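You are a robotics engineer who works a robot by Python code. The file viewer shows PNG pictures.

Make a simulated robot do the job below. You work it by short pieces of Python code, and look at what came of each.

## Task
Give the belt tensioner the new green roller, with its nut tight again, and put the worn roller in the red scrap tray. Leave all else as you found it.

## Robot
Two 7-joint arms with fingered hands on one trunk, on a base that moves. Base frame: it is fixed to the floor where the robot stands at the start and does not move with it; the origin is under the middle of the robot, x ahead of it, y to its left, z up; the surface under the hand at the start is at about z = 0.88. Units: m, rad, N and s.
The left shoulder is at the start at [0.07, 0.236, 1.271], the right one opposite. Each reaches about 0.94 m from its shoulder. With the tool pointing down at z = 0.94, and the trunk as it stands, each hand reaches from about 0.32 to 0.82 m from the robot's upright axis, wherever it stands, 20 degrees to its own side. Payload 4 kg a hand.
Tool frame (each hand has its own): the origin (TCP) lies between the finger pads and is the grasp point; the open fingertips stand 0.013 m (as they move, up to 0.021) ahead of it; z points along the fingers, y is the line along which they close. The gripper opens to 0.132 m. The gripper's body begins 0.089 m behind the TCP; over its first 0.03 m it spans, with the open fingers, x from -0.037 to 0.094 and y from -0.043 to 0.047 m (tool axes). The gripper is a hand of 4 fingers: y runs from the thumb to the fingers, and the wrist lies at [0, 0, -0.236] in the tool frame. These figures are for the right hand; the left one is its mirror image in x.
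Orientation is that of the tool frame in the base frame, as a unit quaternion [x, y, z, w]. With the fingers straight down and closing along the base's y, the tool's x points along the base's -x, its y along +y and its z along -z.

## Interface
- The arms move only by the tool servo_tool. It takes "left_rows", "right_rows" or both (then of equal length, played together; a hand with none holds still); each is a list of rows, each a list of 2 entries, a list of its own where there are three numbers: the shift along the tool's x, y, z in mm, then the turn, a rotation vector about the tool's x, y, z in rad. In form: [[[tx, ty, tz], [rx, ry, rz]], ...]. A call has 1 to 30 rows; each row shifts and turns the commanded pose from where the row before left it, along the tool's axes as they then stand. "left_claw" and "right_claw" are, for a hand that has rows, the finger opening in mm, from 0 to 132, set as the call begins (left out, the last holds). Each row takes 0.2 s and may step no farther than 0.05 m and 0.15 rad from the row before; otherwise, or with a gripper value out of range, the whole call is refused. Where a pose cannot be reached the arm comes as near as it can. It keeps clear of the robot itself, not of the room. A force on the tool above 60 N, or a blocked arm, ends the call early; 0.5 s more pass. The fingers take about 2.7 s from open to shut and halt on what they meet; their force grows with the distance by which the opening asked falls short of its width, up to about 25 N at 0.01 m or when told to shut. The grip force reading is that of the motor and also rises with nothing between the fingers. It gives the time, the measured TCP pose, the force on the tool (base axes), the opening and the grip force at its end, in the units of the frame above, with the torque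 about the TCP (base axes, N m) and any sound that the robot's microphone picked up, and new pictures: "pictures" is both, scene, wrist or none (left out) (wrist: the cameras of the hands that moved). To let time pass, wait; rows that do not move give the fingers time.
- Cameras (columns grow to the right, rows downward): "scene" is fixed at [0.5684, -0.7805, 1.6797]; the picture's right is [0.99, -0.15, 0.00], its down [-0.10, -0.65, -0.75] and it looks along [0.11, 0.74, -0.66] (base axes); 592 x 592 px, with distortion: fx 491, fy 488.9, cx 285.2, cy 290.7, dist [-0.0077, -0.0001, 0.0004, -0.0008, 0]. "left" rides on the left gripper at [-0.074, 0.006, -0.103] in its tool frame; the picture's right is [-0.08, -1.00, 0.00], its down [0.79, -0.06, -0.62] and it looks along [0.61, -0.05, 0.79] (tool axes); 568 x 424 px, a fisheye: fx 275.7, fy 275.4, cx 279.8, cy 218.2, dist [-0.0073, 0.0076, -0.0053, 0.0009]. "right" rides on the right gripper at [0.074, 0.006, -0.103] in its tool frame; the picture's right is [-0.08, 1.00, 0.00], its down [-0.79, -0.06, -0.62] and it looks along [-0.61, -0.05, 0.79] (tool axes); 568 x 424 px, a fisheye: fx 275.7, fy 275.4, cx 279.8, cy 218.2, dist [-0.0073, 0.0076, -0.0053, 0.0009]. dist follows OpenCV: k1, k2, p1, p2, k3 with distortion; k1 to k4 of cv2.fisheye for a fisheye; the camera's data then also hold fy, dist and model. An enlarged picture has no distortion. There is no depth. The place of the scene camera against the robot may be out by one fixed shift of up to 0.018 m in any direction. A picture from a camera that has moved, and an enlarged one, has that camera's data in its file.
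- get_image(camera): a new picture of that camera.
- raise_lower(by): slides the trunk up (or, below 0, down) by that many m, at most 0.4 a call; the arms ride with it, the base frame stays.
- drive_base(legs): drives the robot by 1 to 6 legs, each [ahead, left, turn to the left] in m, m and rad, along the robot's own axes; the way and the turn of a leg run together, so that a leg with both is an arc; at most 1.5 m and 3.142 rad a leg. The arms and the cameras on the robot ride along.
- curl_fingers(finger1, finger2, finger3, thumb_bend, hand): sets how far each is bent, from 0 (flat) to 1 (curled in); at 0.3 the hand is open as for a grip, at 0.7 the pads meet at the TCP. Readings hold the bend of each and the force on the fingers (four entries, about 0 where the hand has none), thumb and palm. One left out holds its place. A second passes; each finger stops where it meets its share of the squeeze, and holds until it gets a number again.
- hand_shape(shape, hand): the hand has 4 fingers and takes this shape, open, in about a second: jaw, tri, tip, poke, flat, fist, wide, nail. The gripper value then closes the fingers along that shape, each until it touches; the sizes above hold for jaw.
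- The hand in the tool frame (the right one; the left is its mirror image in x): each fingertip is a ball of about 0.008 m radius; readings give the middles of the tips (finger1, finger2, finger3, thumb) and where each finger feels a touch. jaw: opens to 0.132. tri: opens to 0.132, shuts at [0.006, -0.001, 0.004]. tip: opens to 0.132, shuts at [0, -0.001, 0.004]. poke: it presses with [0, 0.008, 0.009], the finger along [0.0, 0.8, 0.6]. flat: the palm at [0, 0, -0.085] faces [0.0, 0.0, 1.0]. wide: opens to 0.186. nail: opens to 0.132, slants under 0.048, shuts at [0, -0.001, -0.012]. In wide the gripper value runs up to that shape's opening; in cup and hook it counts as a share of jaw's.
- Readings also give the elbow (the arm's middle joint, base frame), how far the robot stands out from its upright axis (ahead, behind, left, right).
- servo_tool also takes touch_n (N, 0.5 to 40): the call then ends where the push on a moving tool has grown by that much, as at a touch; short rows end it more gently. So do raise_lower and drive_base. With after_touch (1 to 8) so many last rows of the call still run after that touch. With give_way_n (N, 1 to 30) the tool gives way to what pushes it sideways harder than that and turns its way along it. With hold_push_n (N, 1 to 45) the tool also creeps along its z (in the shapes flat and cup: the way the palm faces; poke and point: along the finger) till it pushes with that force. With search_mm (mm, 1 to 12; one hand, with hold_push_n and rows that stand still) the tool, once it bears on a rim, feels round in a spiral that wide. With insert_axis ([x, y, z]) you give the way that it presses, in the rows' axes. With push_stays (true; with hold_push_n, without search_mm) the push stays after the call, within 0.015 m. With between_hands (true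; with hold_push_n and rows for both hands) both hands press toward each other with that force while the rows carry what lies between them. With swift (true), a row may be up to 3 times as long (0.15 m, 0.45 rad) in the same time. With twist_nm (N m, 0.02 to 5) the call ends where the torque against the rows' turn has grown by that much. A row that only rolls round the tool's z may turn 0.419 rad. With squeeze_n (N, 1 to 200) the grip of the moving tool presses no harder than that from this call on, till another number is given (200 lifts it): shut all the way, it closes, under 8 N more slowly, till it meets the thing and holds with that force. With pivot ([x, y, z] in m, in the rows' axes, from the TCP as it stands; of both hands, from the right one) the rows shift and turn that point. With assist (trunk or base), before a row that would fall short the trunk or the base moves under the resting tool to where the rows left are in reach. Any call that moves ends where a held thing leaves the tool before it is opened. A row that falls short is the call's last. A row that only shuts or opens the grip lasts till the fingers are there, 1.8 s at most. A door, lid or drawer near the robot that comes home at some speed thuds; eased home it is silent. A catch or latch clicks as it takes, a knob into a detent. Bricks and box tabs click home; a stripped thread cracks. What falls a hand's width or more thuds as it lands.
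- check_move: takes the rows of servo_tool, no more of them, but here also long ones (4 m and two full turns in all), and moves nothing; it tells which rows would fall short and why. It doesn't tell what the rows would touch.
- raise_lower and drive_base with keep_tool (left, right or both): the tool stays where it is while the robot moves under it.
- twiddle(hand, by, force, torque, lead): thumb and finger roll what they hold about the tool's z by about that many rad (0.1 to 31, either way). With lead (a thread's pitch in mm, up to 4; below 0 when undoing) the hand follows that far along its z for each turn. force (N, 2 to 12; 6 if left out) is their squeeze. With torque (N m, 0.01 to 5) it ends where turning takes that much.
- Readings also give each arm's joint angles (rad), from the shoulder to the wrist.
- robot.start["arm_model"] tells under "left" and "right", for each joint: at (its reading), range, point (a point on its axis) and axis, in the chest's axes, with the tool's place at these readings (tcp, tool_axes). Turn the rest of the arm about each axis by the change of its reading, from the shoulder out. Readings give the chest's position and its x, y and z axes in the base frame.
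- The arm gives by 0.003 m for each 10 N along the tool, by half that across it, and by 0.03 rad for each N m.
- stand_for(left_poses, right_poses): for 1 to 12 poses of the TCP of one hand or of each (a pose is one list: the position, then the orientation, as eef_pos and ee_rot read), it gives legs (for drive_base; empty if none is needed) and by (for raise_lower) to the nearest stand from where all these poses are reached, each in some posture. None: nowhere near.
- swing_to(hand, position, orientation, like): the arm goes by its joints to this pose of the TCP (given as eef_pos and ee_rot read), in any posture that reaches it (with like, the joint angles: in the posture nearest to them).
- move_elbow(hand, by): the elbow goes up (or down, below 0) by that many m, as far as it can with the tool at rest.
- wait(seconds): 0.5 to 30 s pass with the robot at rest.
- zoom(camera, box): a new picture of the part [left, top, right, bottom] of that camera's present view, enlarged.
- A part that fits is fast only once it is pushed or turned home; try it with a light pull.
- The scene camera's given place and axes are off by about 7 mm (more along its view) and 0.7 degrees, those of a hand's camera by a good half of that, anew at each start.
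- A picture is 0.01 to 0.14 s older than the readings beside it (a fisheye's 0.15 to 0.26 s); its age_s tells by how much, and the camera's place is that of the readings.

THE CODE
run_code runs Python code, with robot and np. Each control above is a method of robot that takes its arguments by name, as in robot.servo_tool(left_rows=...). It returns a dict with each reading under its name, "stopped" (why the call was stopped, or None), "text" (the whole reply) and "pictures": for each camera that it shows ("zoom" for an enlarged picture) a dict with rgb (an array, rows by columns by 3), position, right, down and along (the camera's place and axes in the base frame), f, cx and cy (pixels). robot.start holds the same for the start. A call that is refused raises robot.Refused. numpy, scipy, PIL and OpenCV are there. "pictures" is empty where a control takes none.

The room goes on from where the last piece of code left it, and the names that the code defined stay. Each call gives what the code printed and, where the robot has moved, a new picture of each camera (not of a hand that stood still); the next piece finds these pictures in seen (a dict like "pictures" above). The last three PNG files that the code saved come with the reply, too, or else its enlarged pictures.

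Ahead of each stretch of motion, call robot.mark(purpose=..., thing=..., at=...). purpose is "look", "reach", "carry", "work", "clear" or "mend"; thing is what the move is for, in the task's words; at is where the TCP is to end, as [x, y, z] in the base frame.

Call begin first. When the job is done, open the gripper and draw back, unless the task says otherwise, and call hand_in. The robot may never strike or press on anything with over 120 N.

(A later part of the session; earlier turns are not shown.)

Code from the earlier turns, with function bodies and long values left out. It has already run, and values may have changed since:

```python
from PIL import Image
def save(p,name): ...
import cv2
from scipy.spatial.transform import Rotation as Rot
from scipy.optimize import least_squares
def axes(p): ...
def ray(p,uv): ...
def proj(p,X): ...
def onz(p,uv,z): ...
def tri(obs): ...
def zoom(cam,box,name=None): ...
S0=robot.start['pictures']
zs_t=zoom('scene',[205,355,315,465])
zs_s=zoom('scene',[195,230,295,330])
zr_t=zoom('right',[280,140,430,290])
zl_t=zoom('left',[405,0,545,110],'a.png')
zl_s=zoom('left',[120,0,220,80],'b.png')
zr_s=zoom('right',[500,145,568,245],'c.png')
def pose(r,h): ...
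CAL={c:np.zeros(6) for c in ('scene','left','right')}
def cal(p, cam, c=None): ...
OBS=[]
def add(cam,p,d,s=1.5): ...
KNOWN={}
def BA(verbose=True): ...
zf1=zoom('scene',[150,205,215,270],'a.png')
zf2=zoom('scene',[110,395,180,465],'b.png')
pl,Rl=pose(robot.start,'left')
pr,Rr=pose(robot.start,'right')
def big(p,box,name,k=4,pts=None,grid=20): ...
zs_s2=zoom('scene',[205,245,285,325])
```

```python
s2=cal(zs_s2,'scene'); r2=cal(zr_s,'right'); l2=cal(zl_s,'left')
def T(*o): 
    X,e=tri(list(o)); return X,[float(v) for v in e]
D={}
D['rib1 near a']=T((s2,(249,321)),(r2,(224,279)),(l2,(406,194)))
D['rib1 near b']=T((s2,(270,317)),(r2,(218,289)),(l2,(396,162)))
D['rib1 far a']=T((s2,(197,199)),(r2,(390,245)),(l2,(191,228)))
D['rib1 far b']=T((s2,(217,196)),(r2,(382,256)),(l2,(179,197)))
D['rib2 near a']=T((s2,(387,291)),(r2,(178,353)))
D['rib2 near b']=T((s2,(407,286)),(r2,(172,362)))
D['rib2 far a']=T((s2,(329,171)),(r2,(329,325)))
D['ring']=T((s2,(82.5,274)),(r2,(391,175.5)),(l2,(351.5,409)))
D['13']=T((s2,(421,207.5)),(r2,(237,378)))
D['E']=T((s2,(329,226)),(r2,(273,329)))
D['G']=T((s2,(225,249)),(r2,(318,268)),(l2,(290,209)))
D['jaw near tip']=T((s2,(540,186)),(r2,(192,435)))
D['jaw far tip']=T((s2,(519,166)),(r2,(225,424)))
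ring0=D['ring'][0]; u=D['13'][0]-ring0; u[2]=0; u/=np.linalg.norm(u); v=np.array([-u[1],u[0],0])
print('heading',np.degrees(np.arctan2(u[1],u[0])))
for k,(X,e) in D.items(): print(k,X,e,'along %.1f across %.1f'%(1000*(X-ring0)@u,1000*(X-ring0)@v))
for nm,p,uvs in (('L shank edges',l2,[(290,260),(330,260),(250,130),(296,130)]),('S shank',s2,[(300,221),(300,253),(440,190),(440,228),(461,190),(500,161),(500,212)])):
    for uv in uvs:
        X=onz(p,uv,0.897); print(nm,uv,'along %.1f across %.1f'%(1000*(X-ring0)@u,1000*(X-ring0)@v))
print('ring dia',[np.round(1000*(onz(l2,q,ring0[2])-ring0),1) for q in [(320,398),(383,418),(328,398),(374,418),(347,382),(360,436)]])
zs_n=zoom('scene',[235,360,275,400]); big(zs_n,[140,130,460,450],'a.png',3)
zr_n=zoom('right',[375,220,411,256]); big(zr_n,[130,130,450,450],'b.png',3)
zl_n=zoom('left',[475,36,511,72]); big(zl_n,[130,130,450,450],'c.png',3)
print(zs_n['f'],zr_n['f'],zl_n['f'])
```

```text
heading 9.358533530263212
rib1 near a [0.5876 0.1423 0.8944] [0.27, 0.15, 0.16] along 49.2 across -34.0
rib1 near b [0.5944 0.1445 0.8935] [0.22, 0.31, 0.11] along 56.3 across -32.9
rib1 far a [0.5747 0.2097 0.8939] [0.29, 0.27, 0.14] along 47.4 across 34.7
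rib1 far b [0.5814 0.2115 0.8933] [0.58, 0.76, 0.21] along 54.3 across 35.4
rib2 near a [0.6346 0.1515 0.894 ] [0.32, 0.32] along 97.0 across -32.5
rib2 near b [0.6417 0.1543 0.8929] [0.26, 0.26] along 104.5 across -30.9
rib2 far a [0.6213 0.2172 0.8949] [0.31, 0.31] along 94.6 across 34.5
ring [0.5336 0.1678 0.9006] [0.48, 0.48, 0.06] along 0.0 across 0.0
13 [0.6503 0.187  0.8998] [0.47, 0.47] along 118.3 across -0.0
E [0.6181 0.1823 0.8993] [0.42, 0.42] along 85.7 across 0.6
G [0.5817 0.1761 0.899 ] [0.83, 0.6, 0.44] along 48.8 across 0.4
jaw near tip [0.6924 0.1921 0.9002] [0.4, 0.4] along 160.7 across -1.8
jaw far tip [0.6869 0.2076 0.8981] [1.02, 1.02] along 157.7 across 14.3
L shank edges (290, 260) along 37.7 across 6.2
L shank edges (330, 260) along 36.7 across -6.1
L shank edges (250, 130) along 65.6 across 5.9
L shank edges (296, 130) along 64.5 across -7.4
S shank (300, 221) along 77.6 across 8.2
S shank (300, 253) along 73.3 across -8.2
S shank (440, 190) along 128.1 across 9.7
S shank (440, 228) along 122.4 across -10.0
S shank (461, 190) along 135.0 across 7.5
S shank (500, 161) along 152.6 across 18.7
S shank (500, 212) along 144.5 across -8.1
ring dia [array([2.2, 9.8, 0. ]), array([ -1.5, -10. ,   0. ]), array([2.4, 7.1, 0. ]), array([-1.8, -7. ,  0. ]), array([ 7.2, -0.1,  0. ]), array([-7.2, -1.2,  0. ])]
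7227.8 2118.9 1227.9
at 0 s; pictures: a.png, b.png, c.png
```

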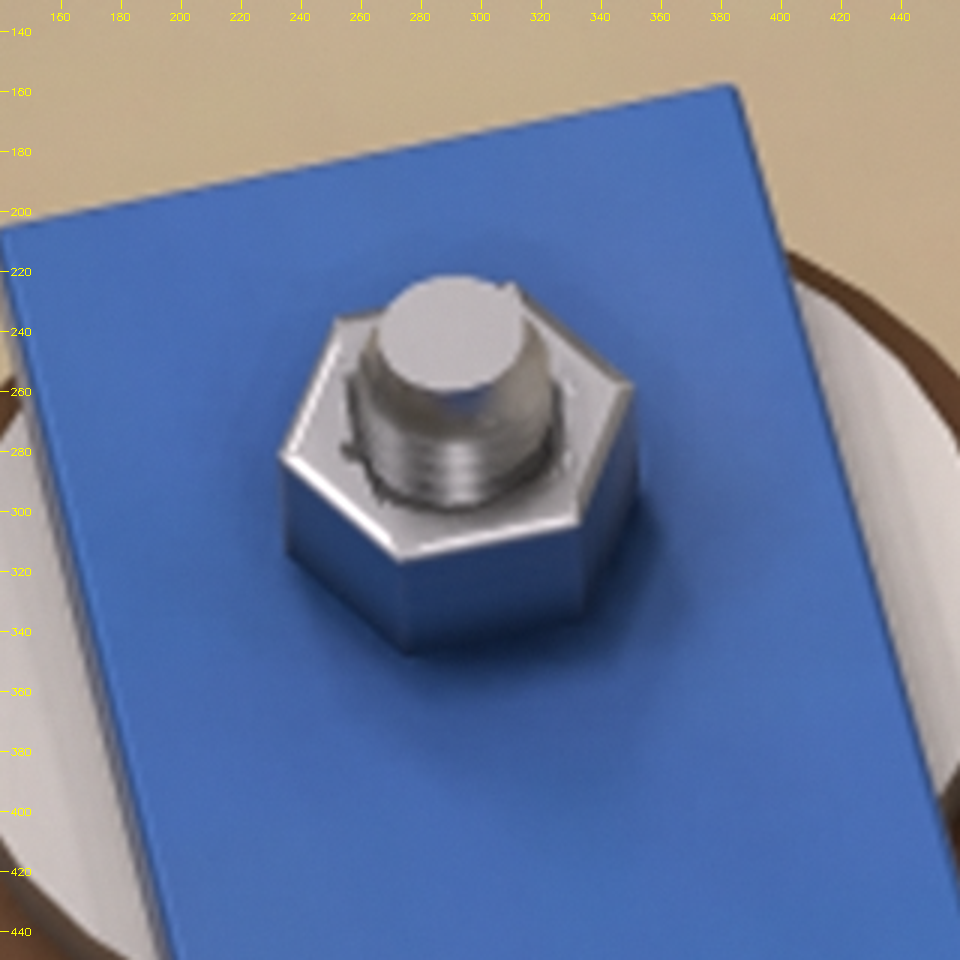

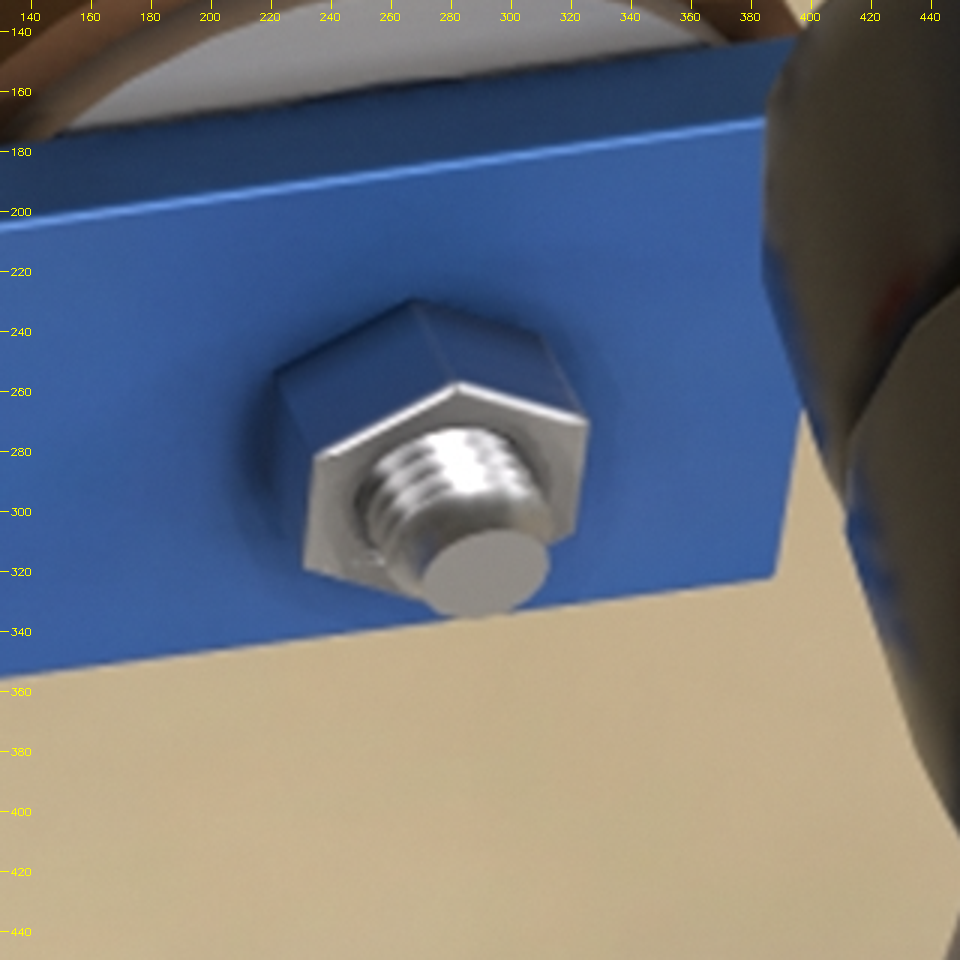

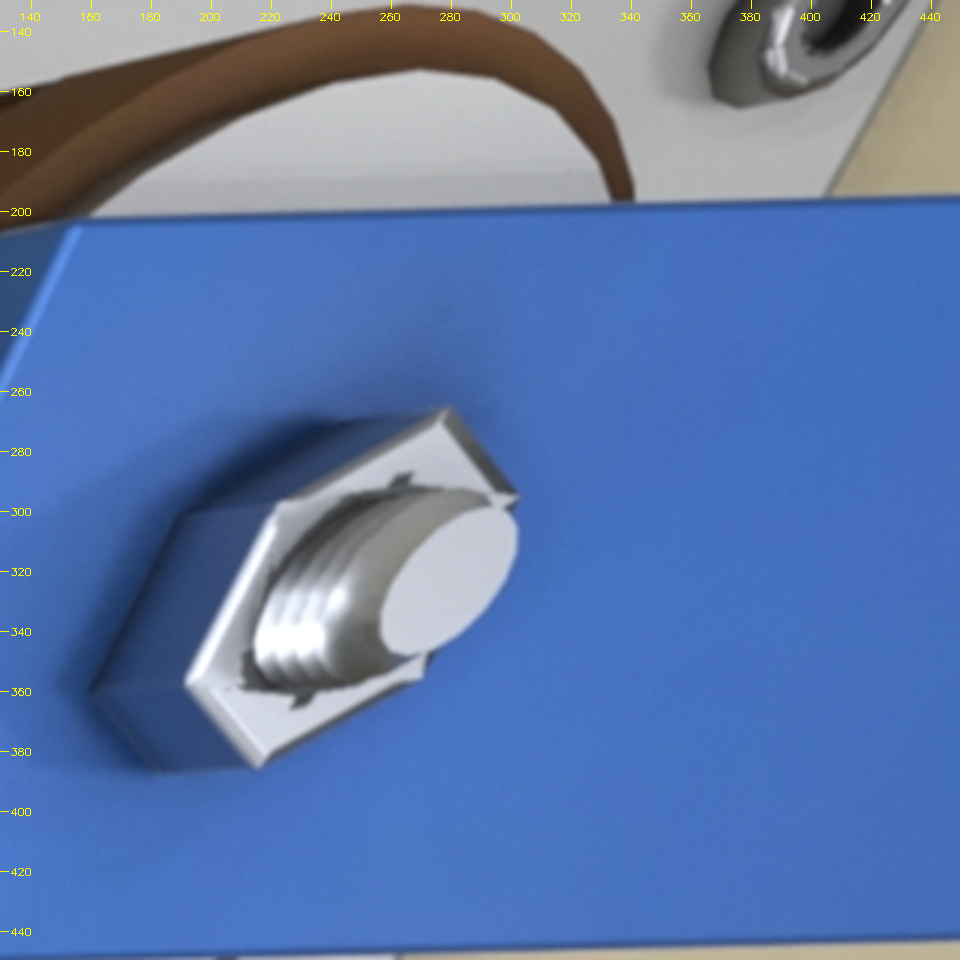

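```python
add('scene',zs_n,dict(stud=(290,240.5),nA=(233,281),nB=(274,316),nC=(333,304),nE=(311,224),nF=(252,235),nD=(351,258),nAb=(235,314),nBb=(276,347)),1.5)
add('right',zr_n,dict(stud=(292,321),nA=(283,257),nB=(235,282),nC=(231,319),nF=(326,270),nAb=(268,229),nBb=(221,254)),1.5)
add('left',zl_n,dict(stud=(279.5,323),nA=(216,386),nF=(191,357),nE=(223,298),nD=(278,265),nC=(303,295),nB=(270,356)),1.5)
P=BA()
c=np.mean([P['n'+k] for k in 'ABCDEF'],0); print(c)
for k in 'ABCDEF':
    d=P['n'+k]-c; print(k,np.degrees(np.arctan2(d[1],d[0])),np.linalg.norm(d[:2]))
zl_r=zoom('left',[158,38,184,64]); big(zl_r,[150,150,420,420],'a.png',3); 
zs_r=zoom('scene',[206,272,226,292]); big(zs_r,[150,150,450,450],'b.png',3)
```

```text
scene [-0.0081 -0.0184 -0.0038 -0.0054  0.0038 -0.0032]
left [ 0.0003  0.0024  0.     -0.0057  0.0036 -0.0047]
right [ 0.0004 -0.0002  0.0034 -0.0007  0.0001  0.0021]
b00 [ 0.569  -0.3022  0.8963] [('s', (0.0, 0.3)), ('r', (0.5, -0.1)), ('l', (0.4, 0.1))]
b01 [ 0.5555 -0.1705  0.8963] [('s', (0.2, 0.1)), ('r', (0.3, -0.3)), ('l', (0.5, -0.0))]
b10 [ 0.6367 -0.2951  0.896 ] [('s', (0.3, 0.3)), ('r', (0.4, 0.3)), ('l', (0.0, 0.7))]
nA [ 0.5866 -0.2113  0.9838] [('s', (-0.4, 0.0)), ('r', (-0.2, 0.3)), ('l', (-0.2, -0.3))]
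nAb [ 0.5867 -0.2114  0.9774] [('s', (0.1, -0.6)), ('r', (-0.6, -0.3))]
nB [ 0.591  -0.2174  0.9837] [('s', (-0.8, 0.1)), ('r', (-0.0, 0.0)), ('l', (0.0, -0.8))]
nBb [ 0.5911 -0.2173  0.9775] [('s', (-0.0, 0.2)), ('r', (0.2, 0.1))]
nC [ 0.5985 -0.2166  0.9837] [('s', (-0.1, 0.1)), ('r', (0.2, -0.3)), ('l', (0.2, -0.2))]
nD [ 0.6015 -0.2097  0.9835] [('s', (0.2, -0.0)), ('l', (-0.0, 0.2))]
nE [ 0.5971 -0.2038  0.9836] [('s', (-0.3, 0.1)), ('l', (0.0, -0.3))]
nF [ 0.5897 -0.2045  0.9836] [('s', (0.3, 0.1)), ('r', (0.3, -0.5)), ('l', (0.3, 0.1))]
p00 [ 0.5865 -0.2915  0.9778] [('s', (-0.1, -0.2)), ('r', (-0.2, -0.3)), ('l', (0.1, -0.3))]
p01 [ 0.5765 -0.1921  0.9766] [('s', (0.1, -0.0)), ('l', (-0.0, 0.2))]
p10 [ 0.6177 -0.288   0.9771] [('s', (0.1, 0.6)), ('r', (0.6, 0.7)), ('l', (-0.1, 0.4))]
p11 [ 0.6076 -0.1894  0.9772] [('s', (-0.1, -1.3)), ('r', (-1.5, 0.0)), ('l', (-0.5, 0.0))]
pin [ 0.6003 -0.2702  0.9773] [('s', (0.5, -0.5)), ('r', (-0.5, -0.1)), ('l', (-0.2, 0.6))]
r00 [0.5568 0.1371 0.8818] [('s', (0.3, 0.9)), ('l', (0.1, -0.2)), ('r', (0.8, -0.1))]
r01 [0.5437 0.2055 0.8819] [('s', (0.4, -0.0)), ('l', (-0.0, 0.2))]
r10 [0.6738 0.1617 0.8807] [('s', (0.1, 0.2)), ('r', (0.2, 0.1))]
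ring [0.5339 0.168  0.9006] [('s', (-0.3, -0.8)), ('l', (-0.3, 0.5)), ('r', (-0.8, 0.3))]
stud [ 0.5941 -0.2106  0.9893] [('s', (0.1, -0.8)), ('r', (1.4, 1.6)), ('l', (1.1, 1.6)), ('s', (0.6, 0.3)), ('r', (-0.4, -0.0)), ('l', (-0.5, 0.4))]
[ 0.5941 -0.2106  0.9837]
A -174.0272434301135 0.007475954728196136
B -114.02783732754808 0.007444413650843888
C -54.05030783185227 0.007481140803332753
D 6.432399587602631 0.0074435656879998455
E 65.90038680643477 0.007353522862750536
F 125.39322108297617 0.00746691953489803
at 0 s; pictures: a.png, b.png
```

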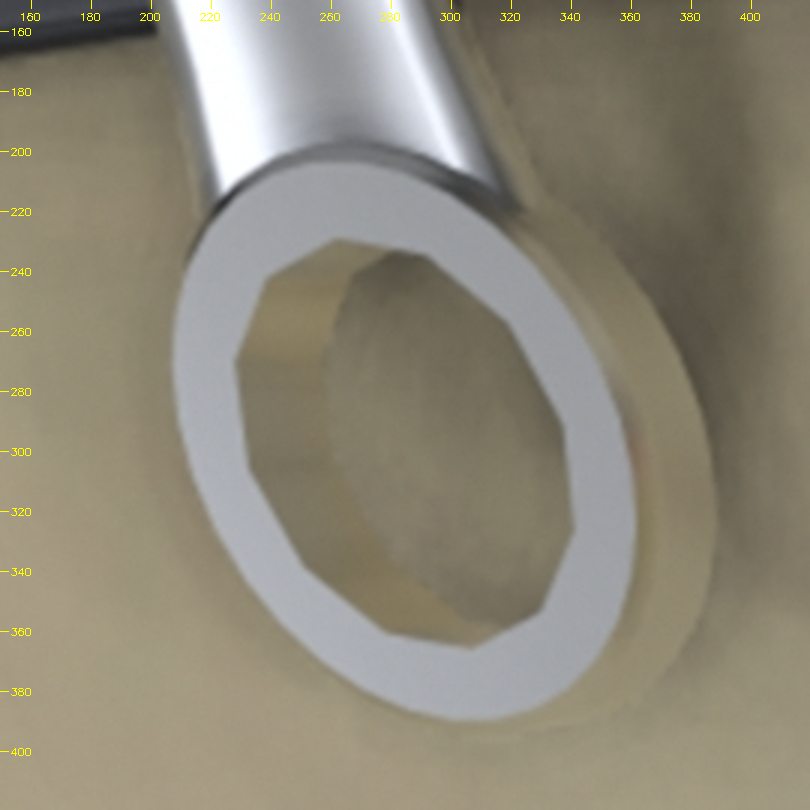

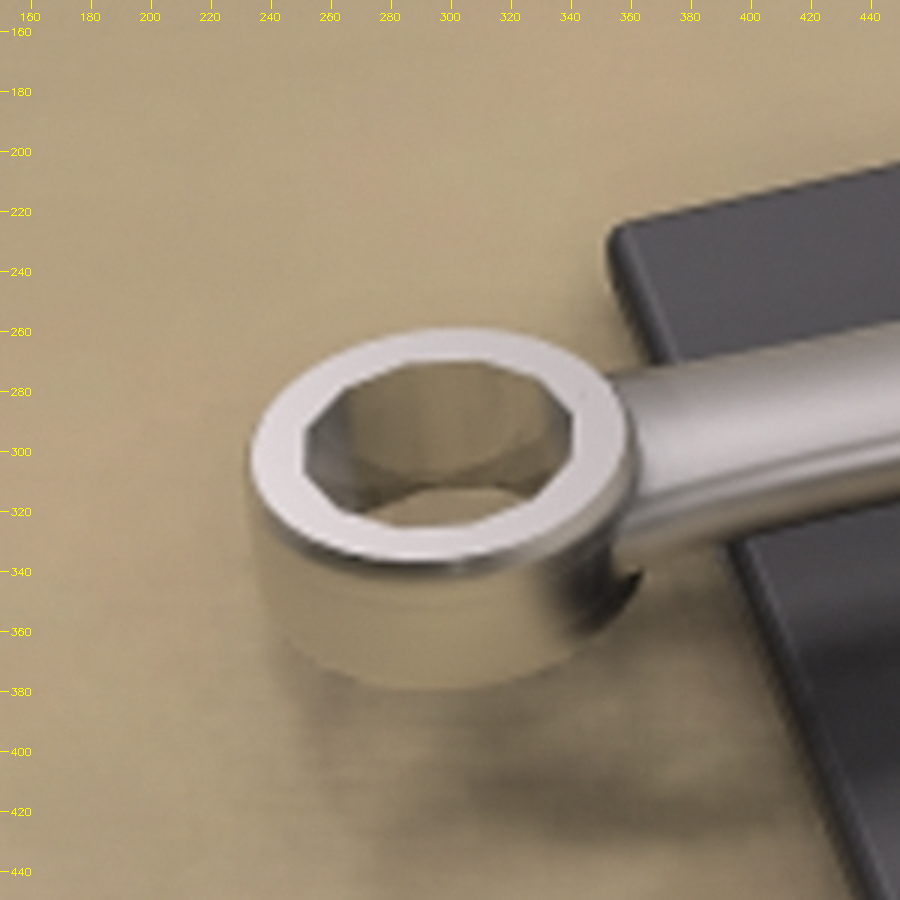

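```python
from scipy.spatial.transform import Slerp
LAST=robot.start
def Rdown(deg):
    # tool pointing down; deg=0 is the start orientation (tool x along base -x), turned CCW from above by deg
    return Rot.from_euler('z',deg,degrees=True).as_matrix()@np.diag([-1.,1,-1])
def show(r,hs=('left','right')):
    print('t',r['t'],'stopped:',r['stopped'])
    for h in hs:
        p,R=pose(r,h); yaw=np.degrees(np.arctan2(-R[1,0],-R[0,0]))
        print(h,p,'yaw %.2f'%yaw,'z',R[:,2],'F',r[h+'_wrist_force'],'T',r[h+'_torque'],'w',r[h+'_grip_width'],'gf',r[h+'_gripper_force'],'ff',r[h+'_finger forces'])
        print('   tips',r[h+'_fingertips'],'q',r[h+'_joint angles'])
    known=set(robot.start.keys())
    for l in r['text'].split('\n'):
        if l.split(':')[0] not in known: print('   |',l)
def to_rows(p0,R0,poses):
    rows=[]
    for p,R in poses:
        rows.append([(1000*R0.T@(p-p0)).tolist(),Rot.from_matrix(R0.T@R).as_rotvec().tolist()]); p0,R0=p,R
    return rows
def path(p0,R0,wps,R1=None,n=None,vmax=0.04,wmax=0.12,rnd=0.04,rot=(0,1)):
    pts=[np.array(p0,float)]+[np.array(w,float) for w in wps]; R1=R0 if R1 is None else R1
    dense=[pts[0]]
    for i in range(1,len(pts)-1):
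        a,b,c=pts[i-1],pts[i],pts[i+1]; la,lc=np.linalg.norm(b-a),np.linalg.norm(c-b)
        ra=min(rnd,la*(0.5 if i>1 else 0.7)); rc=min(rnd,lc*(0.5 if i<len(pts)-2 else 0.7))
        A=b+(a-b)*ra/la; C=b+(c-b)*rc/lc
        for t in np.linspace(0,1,15): dense.append((1-t)**2*A+2*t*(1-t)*b+t*t*C)
    dense.append(pts[-1]); dense=np.array(dense)
    s=np.r_[0,np.cumsum(np.linalg.norm(np.diff(dense,axis=0),axis=1)+1e-9)]
    rv=Rot.from_matrix(R0.T@R1).as_rotvec(); ang=np.linalg.norm(rv)
    def make(n):
        w=np.minimum(1,np.minimum(np.arange(n)+.7,n-np.arange(n)-.5)/2.5); e=np.cumsum(w)/w.sum(); out=[]
        for x in e:
            p=np.array([np.interp(x*s[-1],s,dense[:,k]) for k in range(3)])
            y=np.clip((x-rot[0])/(rot[1]-rot[0]),0,1)
            out.append((p,R0@Rot.from_rotvec(rv*y).as_matrix()))
        return out
    if n: return make(n)
    for n in range(2,90):
        o=make(n); rows=to_rows(pts[0],R0,o)
        if max(np.linalg.norm(r[0]) for r in rows)<=vmax*1000 and max(np.linalg.norm(r[1]) for r in rows)<=wmax: return o
    return o
Z0=[[0,0,0],[0,0,0]]
def servo(**kw):
    global LAST
    LAST=robot.servo_tool(**kw); return LAST
def plan(h,wps,R1=None,**kw):
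    p0,R0=pose(LAST,h); return to_rows(p0,R0,path(p0,R0,wps,R1,**kw))
def go(h,wps,R1=None,claw=None,still=0,pk={},**kw):
    rows=plan(h,wps,R1,**pk)+[Z0]*still
    a={h+'_rows':rows}
    if claw is not None: a[h+'_claw']=claw
    r=servo(**a,**kw); show(r,(h,)); return r
l3=cal(zl_r,'left')
V=np.array([onz(l3,q,0.9006) for q in [(262,229),(292,235),(319,257),(338,292),(341,326),(330,353),(307,366),(278,360),(251,338),(233,305),(228,270),(238,241)]])
ring0=V.mean(0); print(ring0,[(round(float(np.degrees(np.arctan2(d[1],d[0]))),1),round(float(1000*np.linalg.norm(d)),2)) for d in V-ring0])
SP_H=9.36; u=np.array([np.cos(np.radians(SP_H)),np.sin(np.radians(SP_H)),0]); v=np.array([-u[1],u[0],0])
G=ring0+u*0.1117+v*0.001; G[2]=0.9015; print(G)
hov=G+[0,0,0.04]
rows=plan('left',[hov+[-0.01,-0.01,0.05],hov],Rdown(SP_H)); print(len(rows),robot.check_move(left_rows=rows)['text'])
robot.mark(purpose='reach',thing='spanner',at=G.tolist())
r=go('left',[hov+[-0.01,-0.01,0.05],hov],Rdown(SP_H),claw=28,still=1)
```

```text
[0.5337 0.168  0.9006] [(10.9, 7.47), (-19.2, 7.43), (-48.4, 7.42), (-80.1, 7.44), (-109.6, 7.4), (-139.4, 7.46), (-169.4, 7.55), (160.9, 7.47), (131.0, 7.4), (100.5, 7.32), (70.3, 7.41), (40.4, 7.58)]
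[0.6438 0.1872 0.9015]
11 every row is in reach
left fingertips at the last pose, as now bent (base frame): [[0.654, 0.265, 0.937], [0.631, 0.261, 0.937], [0.608, 0.257, 0.937], [0.656, 0.113, 0.938]]
t 3.4 stopped: None
left [0.6435 0.1884 0.9411] yaw 9.18 z [-0.0018 -0.0022 -1.    ] F [-0.7, 0.1, -0.2] T [0.02, -0.03, 0.0] w 0.028 gf 0.1 ff [0.1, 0.0, 0.1, 0.0, 0.0, 0.0]
   tips [[-0.0234, 0.0211, 0.0044], [-0.0003, 0.0222, 0.0053], [0.0229, 0.0219, 0.0052], [-0.0005, -0.0233, 0.0041]] q [1.85, 0.337, -2.197, 1.244, -1.14, 0.415, -2.066]
   | left joints allow a turn about the tool's z of: [1.047, -5.236]
at 3 s; pictures: scene, left
```

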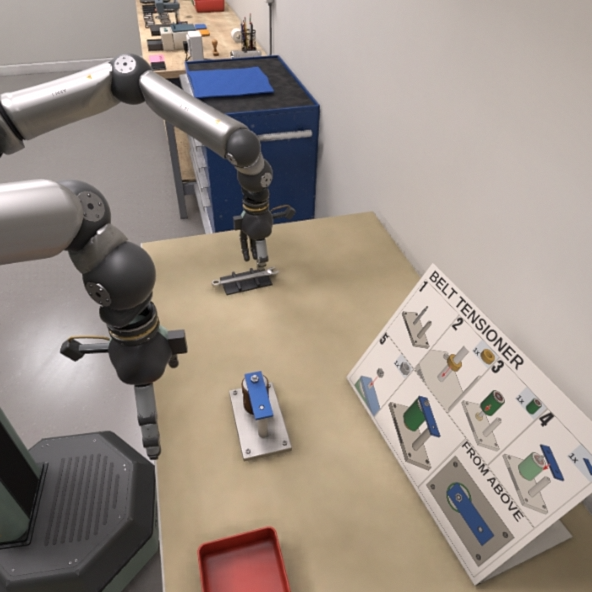

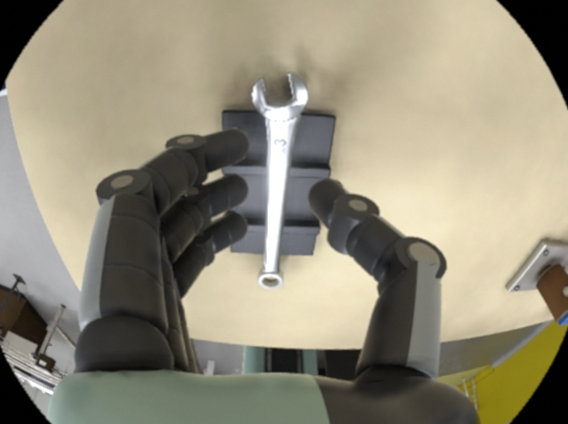

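```python
zl2=zoom('left',[175,60,385,295]); big(zl2,[100,0,468,568],'a.png',2,pts=[proj(cal(zl2,'left'),X) for X,e in D.values()])
zs3=zoom('scene',[205,220,295,310]); p,R=pose(LAST,'left')
big(zs3,[40,120,560,520],'b.png',2,pts=[proj(cal(zs3,'scene'),p+R@t) for t in LAST['left_fingertips']])
```

```text
at 3 s; pictures: a.png, b.png
```

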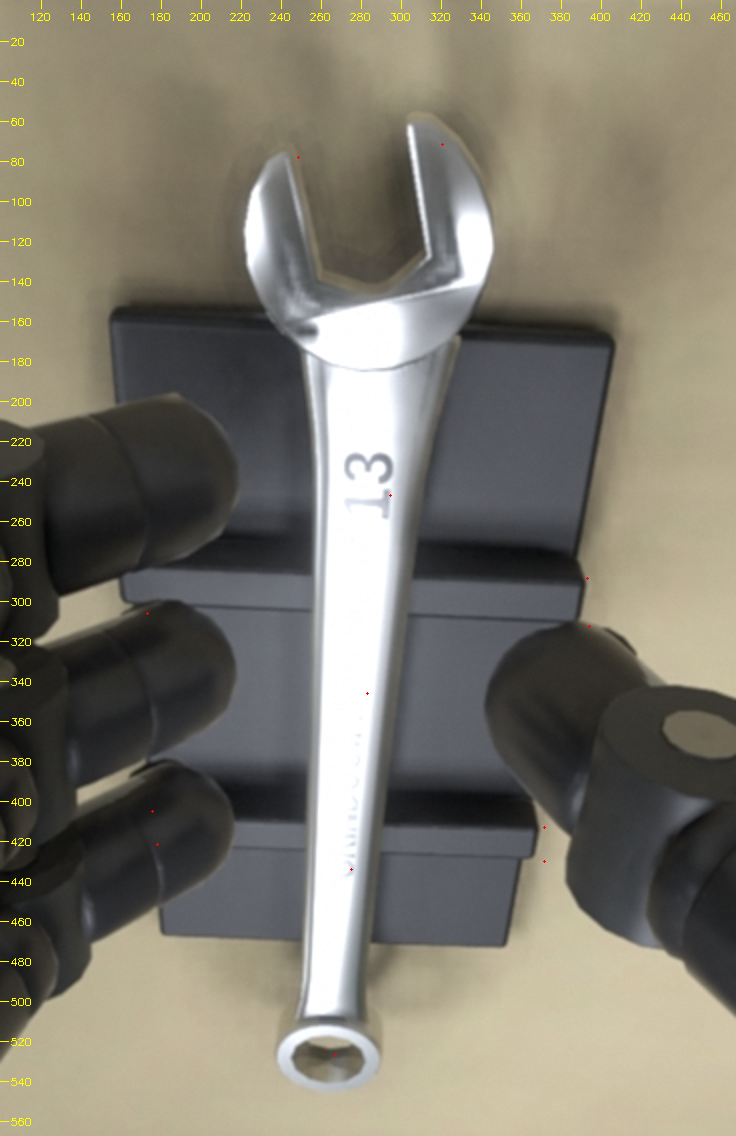

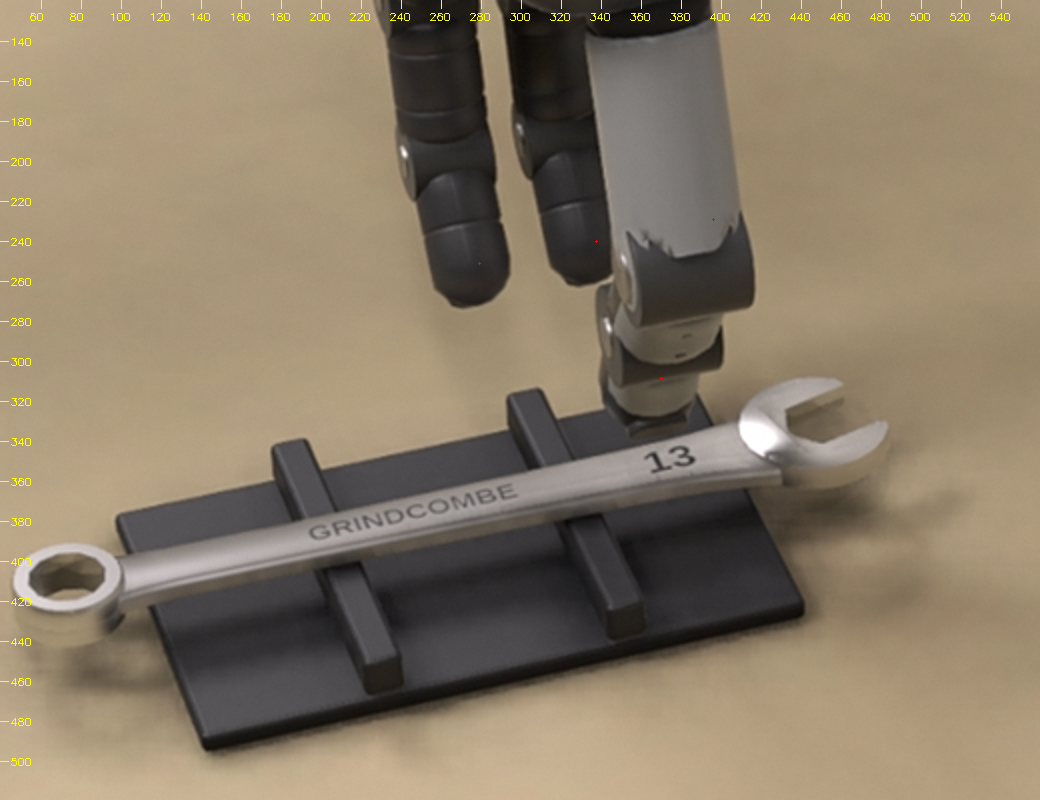

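```python
add('scene',zs_s2,dict(q1na=(249,321),q1nb=(270,317),q2na=(387,291),q2nb=(407,286),q2fa=(329,171),n13=(421,207.5),ring=(82.5,274),r00=(160,367),r10=(498,290),r11=(436,169),r01=(109,240)),1.5)
add('right',zr_s,dict(q1na=(224,279),q1nb=(218,289),q2na=(178,353),q2nb=(172,362),q2fa=(329,325),n13=(237,378)),1.5)
add('left',zl_s,dict(q1na=(406,194),q1nb=(396,162)),1.5)
add('left',zl2,dict(q1na=(366,429),q1nb=(368,413),q2na=(390,309),q2nb=(392,287),q2fa=(160,301),n13=(284,242),ring=(264,528),r00=(353,472),r10=(407,168),r11=(154,156),r01=(179,467)),1.5)
p,R=pose(LAST,'left')
for i,t in enumerate(LAST['left_fingertips']): KNOWN['La%d'%i]=p+R@t
add('scene',zs3,dict(La2=(273,250),La1=(330,240),La3=(365,310)),2.5)
add('left',zl2,dict(La0=(178,238),La1=(181,336),La2=(184,411),La3=(378,348)),3)
P=BA()
big(zl2,[100,180,468,468],'a.png',3,pts=[proj(cal(zl2,'left'),KNOWN['La%d'%i]) for i in range(4)])
l4=cal(zl2,'left')
ring0=P['ring']; 
E=[onz(l4,q,0.897) for q in [(252,480),(284,480),(253,400),(292,400),(255,300),(305,300),(256,250),(312,250),(251,180),(328,180)]]
for i in range(0,10,2):
    m=(E[i]+E[i+1])/2; print('along %.1f across %.1f width %.1f'%(1000*(m-ring0)@u,1000*(m-ring0)@v,1000*np.linalg.norm(E[i]-E[i+1])))
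for q in [(230,303),(230,281),(330,307),(330,285),(240,424),(240,408)]:
    m=onz(l4,q,P['q2na'][2]); print(q,'along %.1f across %.1f'%(1000*(m-ring0)@u,1000*(m-ring0)@v))
```

```text
scene [-0.0089 -0.0177 -0.0044 -0.0044  0.0052 -0.0044]
left [ 0.0027  0.0019  0.0007 -0.0032 -0.0001 -0.0087]
right [ 0.0012 -0.0002  0.0046 -0.0008  0.0001  0.004 ]
b00 [ 0.5699 -0.3015  0.8951] [('s', (0.3, 0.1)), ('r', (0.4, -0.2)), ('l', (0.4, 0.5))]
b01 [ 0.5563 -0.17    0.8958] [('s', (0.3, -0.1)), ('r', (0.0, -0.3)), ('l', (0.3, 0.2))]
b10 [ 0.6376 -0.2944  0.8949] [('s', (0.2, 0.3)), ('r', (0.6, 0.2)), ('l', (0.2, 0.6))]
n13 [0.6518 0.1886 0.8988] [('s', (-0.3, -0.7)), ('r', (-0.1, -0.7)), ('l', (0.4, -0.3))]
nA [ 0.5873 -0.2109  0.9833] [('s', (-0.2, 0.0)), ('r', (-0.2, 0.5)), ('l', (-0.3, -0.1))]
nAb [ 0.5873 -0.2109  0.9769] [('s', (0.1, -0.6)), ('r', (-0.6, -0.4))]
nB [ 0.5917 -0.2169  0.9832] [('s', (-0.6, 0.1)), ('r', (-0.0, 0.0)), ('l', (-0.0, -0.6))]
nBb [ 0.5918 -0.2168  0.977 ] [('s', (-0.0, 0.2)), ('r', (0.2, 0.1))]
nC [ 0.5991 -0.2161  0.9832] [('s', (-0.1, 0.2)), ('r', (0.4, -0.3)), ('l', (0.3, -0.2))]
nD [ 0.6021 -0.2092  0.983 ] [('s', (-0.0, 0.0)), ('l', (0.0, -0.0))]
nE [ 0.5977 -0.2034  0.9832] [('s', (-0.4, 0.1)), ('l', (0.0, -0.4))]
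nF [ 0.5904 -0.204   0.9831] [('s', (0.4, 0.1)), ('r', (0.3, -0.3)), ('l', (0.2, 0.3))]
p00 [ 0.5872 -0.2908  0.9769] [('s', (0.1, -0.3)), ('r', (-0.2, -0.6)), ('l', (0.3, -0.1))]
p01 [ 0.5772 -0.1917  0.9763] [('s', (0.2, -0.0)), ('l', (-0.0, 0.3))]
p10 [ 0.6184 -0.2873  0.9761] [('s', (0.1, 0.6)), ('r', (0.8, 0.3)), ('l', (0.2, 0.3))]
p11 [ 0.6082 -0.189   0.9768] [('s', (-0.2, -1.2)), ('r', (-1.5, 0.1)), ('l', (-0.6, -0.1))]
pin [ 0.6009 -0.2696  0.9765] [('s', (0.6, -0.6)), ('r', (-0.4, -0.3)), ('l', (0.0, 0.6))]
q1na [0.5888 0.1427 0.8938] [('s', (0.9, 0.9)), ('r', (0.5, -0.7)), ('l', (-0.9, 0.2)), ('l', (0.7, 0.3))]
q1nb [0.5956 0.1445 0.8934] [('s', (-0.3, 0.4)), ('r', (-0.6, 0.3)), ('l', (-0.7, -0.0)), ('l', (0.1, 0.4))]
q2fa [0.6227 0.2193 0.8936] [('s', (-0.1, -0.7)), ('r', (0.7, -1.2)), ('l', (1.1, -0.9))]
q2na [0.6362 0.152  0.8937] [('s', (0.7, 0.1)), ('r', (-0.8, 0.4)), ('l', (-0.9, 1.1))]
q2nb [0.6431 0.1539 0.8933] [('s', (0.5, 0.3)), ('r', (-0.7, 1.0)), ('l', (-1.0, 1.0))]
r00 [0.5576 0.1362 0.8832] [('s', (-0.0, 0.6)), ('l', (0.4, -0.1)), ('r', (2.2, 0.5)), ('s', (-0.3, 0.1)), ('l', (0.4, -1.3))]
r01 [0.5443 0.2045 0.8837] [('s', (-0.4, -0.7)), ('l', (-0.0, 0.9)), ('s', (0.3, -0.7)), ('l', (1.3, -2.2))]
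r10 [0.6742 0.1594 0.8831] [('s', (-0.2, 0.9)), ('r', (0.5, 1.9)), ('s', (-1.1, 0.0)), ('l', (0.1, -0.7))]
r11 [0.6608 0.2271 0.8838] [('s', (-1.4, -0.5)), ('l', (0.5, -0.8))]
ring [0.5347 0.1675 0.9008] [('s', (-0.1, 0.4)), ('l', (-0.5, -0.1)), ('r', (-1.1, -0.3)), ('s', (-0.3, -0.9)), ('l', (0.0, 0.6))]
stud [ 0.5947 -0.2101  0.9888] [('s', (0.1, -0.7)), ('r', (1.4, 1.7)), ('l', (1.1, 1.6)), ('s', (0.7, 0.4)), ('r', (-0.3, 0.0)), ('l', (-0.5, 0.5))]
along 23.8 across 0.1 width 12.0
along 62.4 across 1.1 width 13.0
along 100.1 across 1.5 width 14.6
along 115.7 across 1.6 width 15.4
along 134.7 across 1.7 width 19.6
(230, 303) along 96.0 across 16.2
(230, 281) along 103.3 across 16.4
(330, 307) along 97.1 across -13.9
(330, 285) along 104.4 across -12.9
(240, 424) along 47.9 across 11.6
(240, 408) along 55.3 across 11.8
at 3 s; pictures: a.png
```

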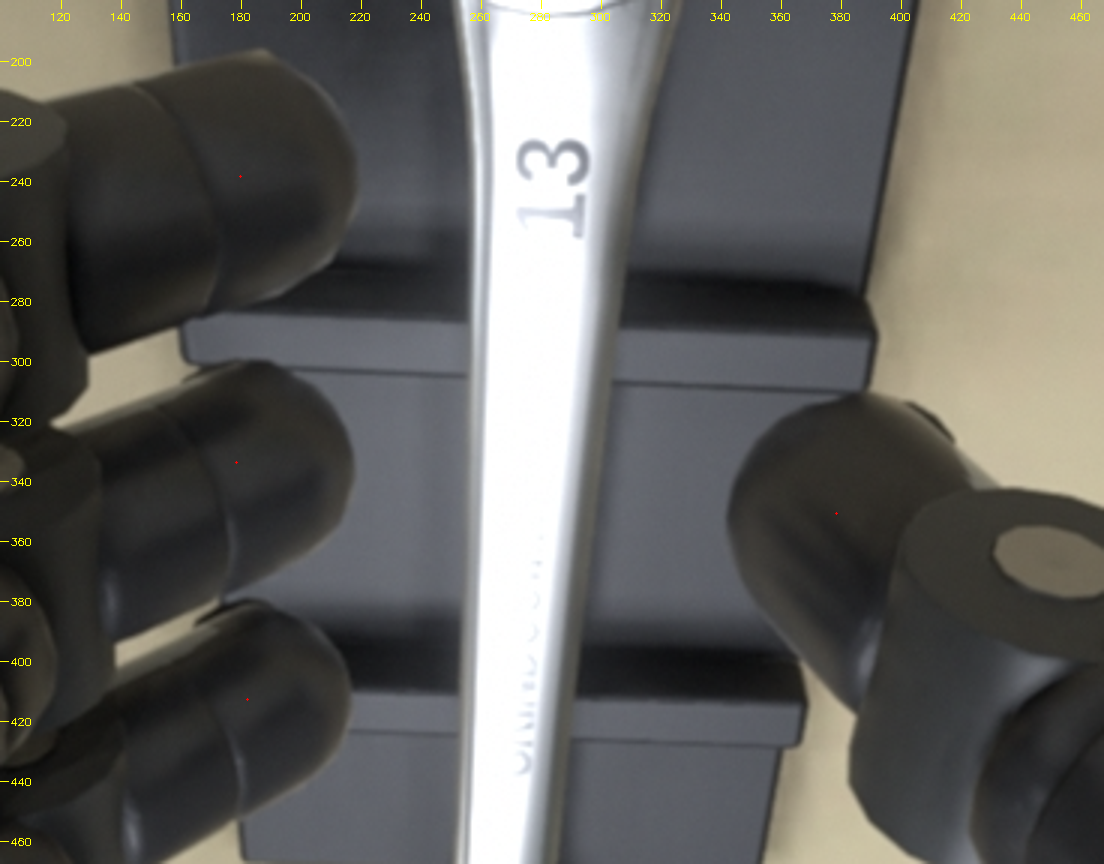

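```python
G=ring0+u*0.1116+v*(0.0016+0.0005); G[2]=0.9010; SP_YAW=10.6
r=go('left',[G],Rdown(SP_YAW),touch_n=4,still=1,pk=dict(vmax=0.012))
print(G)
zs3=zoom('scene',[215,235,295,305],'a.png')
```

```text
t 5.6 stopped: None
left [0.6447 0.1873 0.9017] yaw 10.67 z [ 0.0022 -0.0018 -1.    ] F [-0.2, 0.2, 1.0] T [-0.01, 0.0, -0.01] w 0.0279 gf 0.0 ff [0.0, 0.0, 0.1, 0.0, 0.8, 0.0]
   tips [[-0.0234, 0.0211, 0.0044], [-0.0003, 0.0222, 0.0053], [0.0229, 0.0219, 0.0052], [-0.0005, -0.0232, 0.003]] q [1.775, 0.325, -2.203, 1.208, -1.091, 0.372, -2.04]
   | left_touch: [-, -, -, [0.0076, -0.0233, 0.0084]]
   | left joints allow a turn about the tool's z of: [1.047, -5.236]
[0.6445 0.1877 0.901 ]
at 6 s; pictures: scene, left, a.png
```

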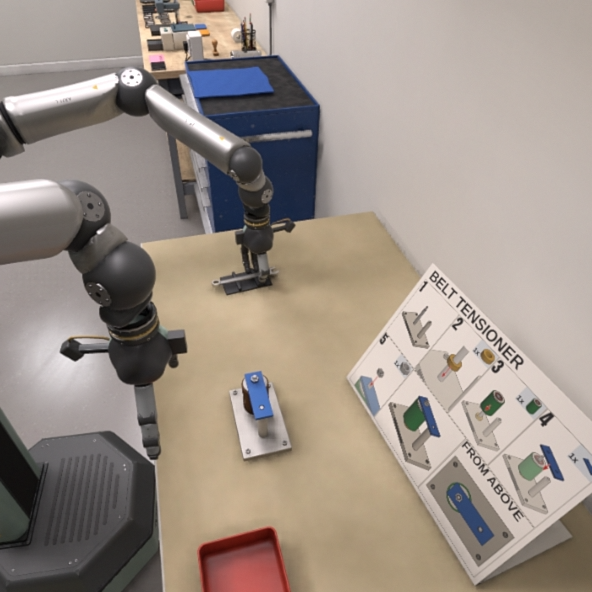

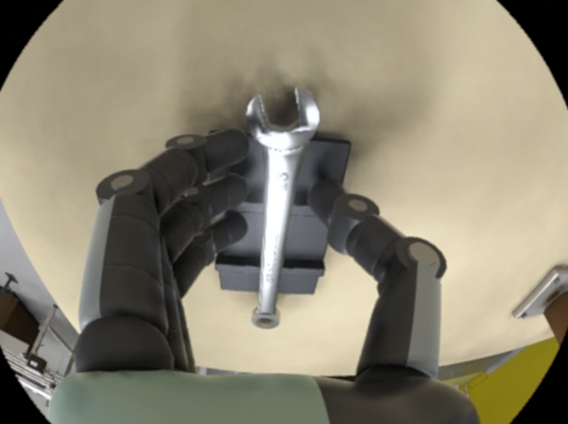

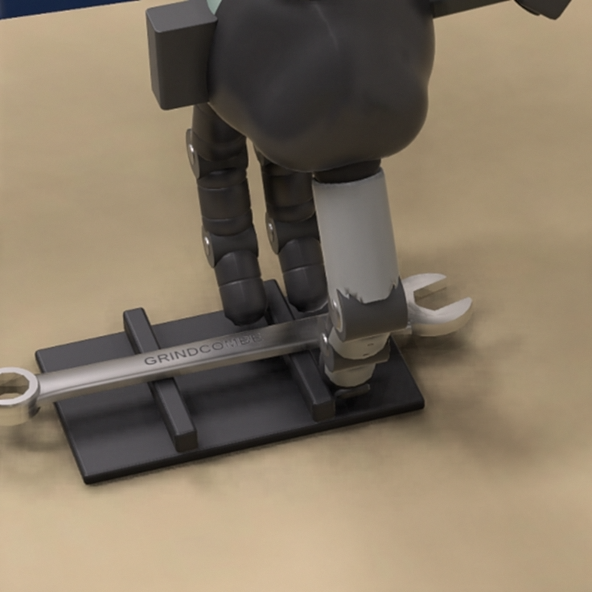

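```python
r=servo(left_rows=[[[-0.8,0,0.5],[0,0,0]]]+[Z0]*5,left_claw=0,pictures='both'); show(r,('left',))
zs3=zoom('scene',[205,235,295,305],'a.png')
```

```text
t 7.3 stopped: None
left [0.6457 0.1881 0.9027] yaw 10.67 z [ 0.0022 -0.0018 -1.    ] F [-1.1, 1.1, 0.9] T [-0.02, 0.02, -0.01] w 0.0116 gf 25.3 ff [8.0, 7.6, 8.3, 0.1, 23.4, 0.1]
   tips [[-0.0233, 0.013, 0.0047], [0.0003, 0.0119, 0.0053], [0.0226, 0.0127, 0.0046], [0.0006, -0.0143, 0.0025]] q [1.773, 0.323, -2.204, 1.204, -1.089, 0.372, -2.042]
   | left_mean force: [-0.2, 0.11, 0.46]
   | left_touch: [[-0.0252, 0.0072, 0.0048], [0.0005, 0.0059, 0.0036], [0.0225, 0.0083, 0.0049], [0.0, -0.0089, 0.0032]]
   | right_mean force: [0.1, -0.29, -0.14]
   | left joints allow a turn about the tool's z of: [1.047, -5.236]
at 7 s; pictures: scene, left, a.png
```

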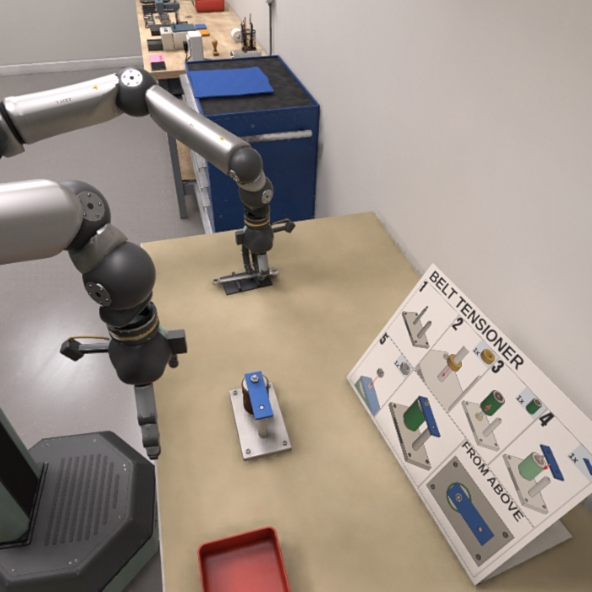

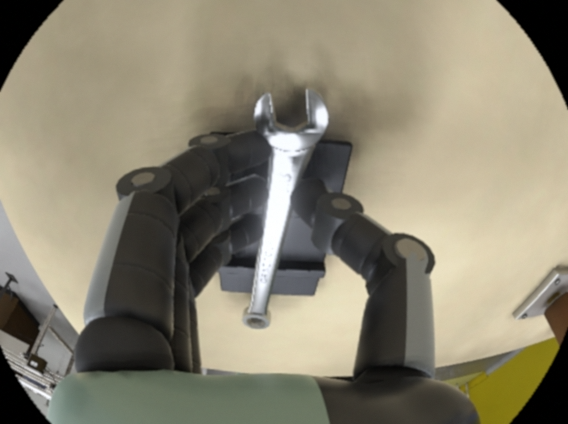

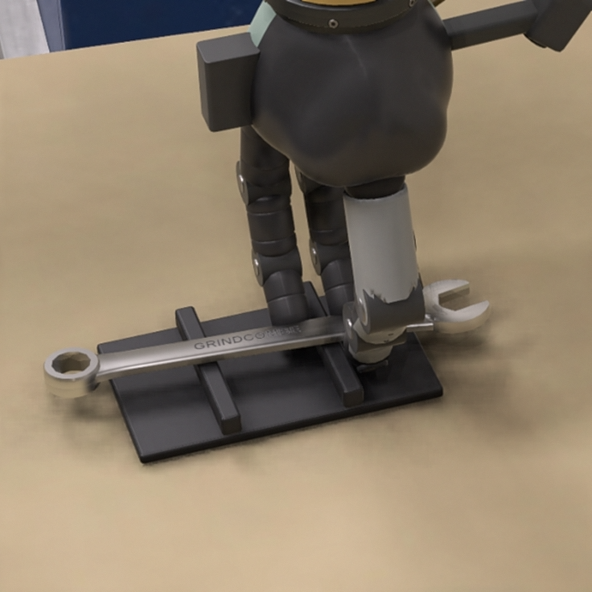

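```python
def zoom_at(cam,X,half,name=None):
    p=cal(robot.get_image(camera=cam)['pictures'][cam],cam); c=proj(p,X); H,W=p['rgb'].shape[:2]
    l=np.clip(c[0]-half,0,W-2*half); t=np.clip(c[1]-half,0,H-2*half)
    return zoom(cam,[l,t,l+2*half,t+2*half],name)
zl5=zoom('left',[225,75,355,340]); big(zl5,[180,0,400,568],'a.png',2)
zl6=zoom('left',[230,290,290,340]); big(zl6,[130,180,430,480],'b.png',3)
zs6=zoom('scene',[205,245,285,325]); big(zs6,[20,120,580,380],'c.png',2)
```

```text
at 7 s; pictures: a.png, b.png, c.png
```

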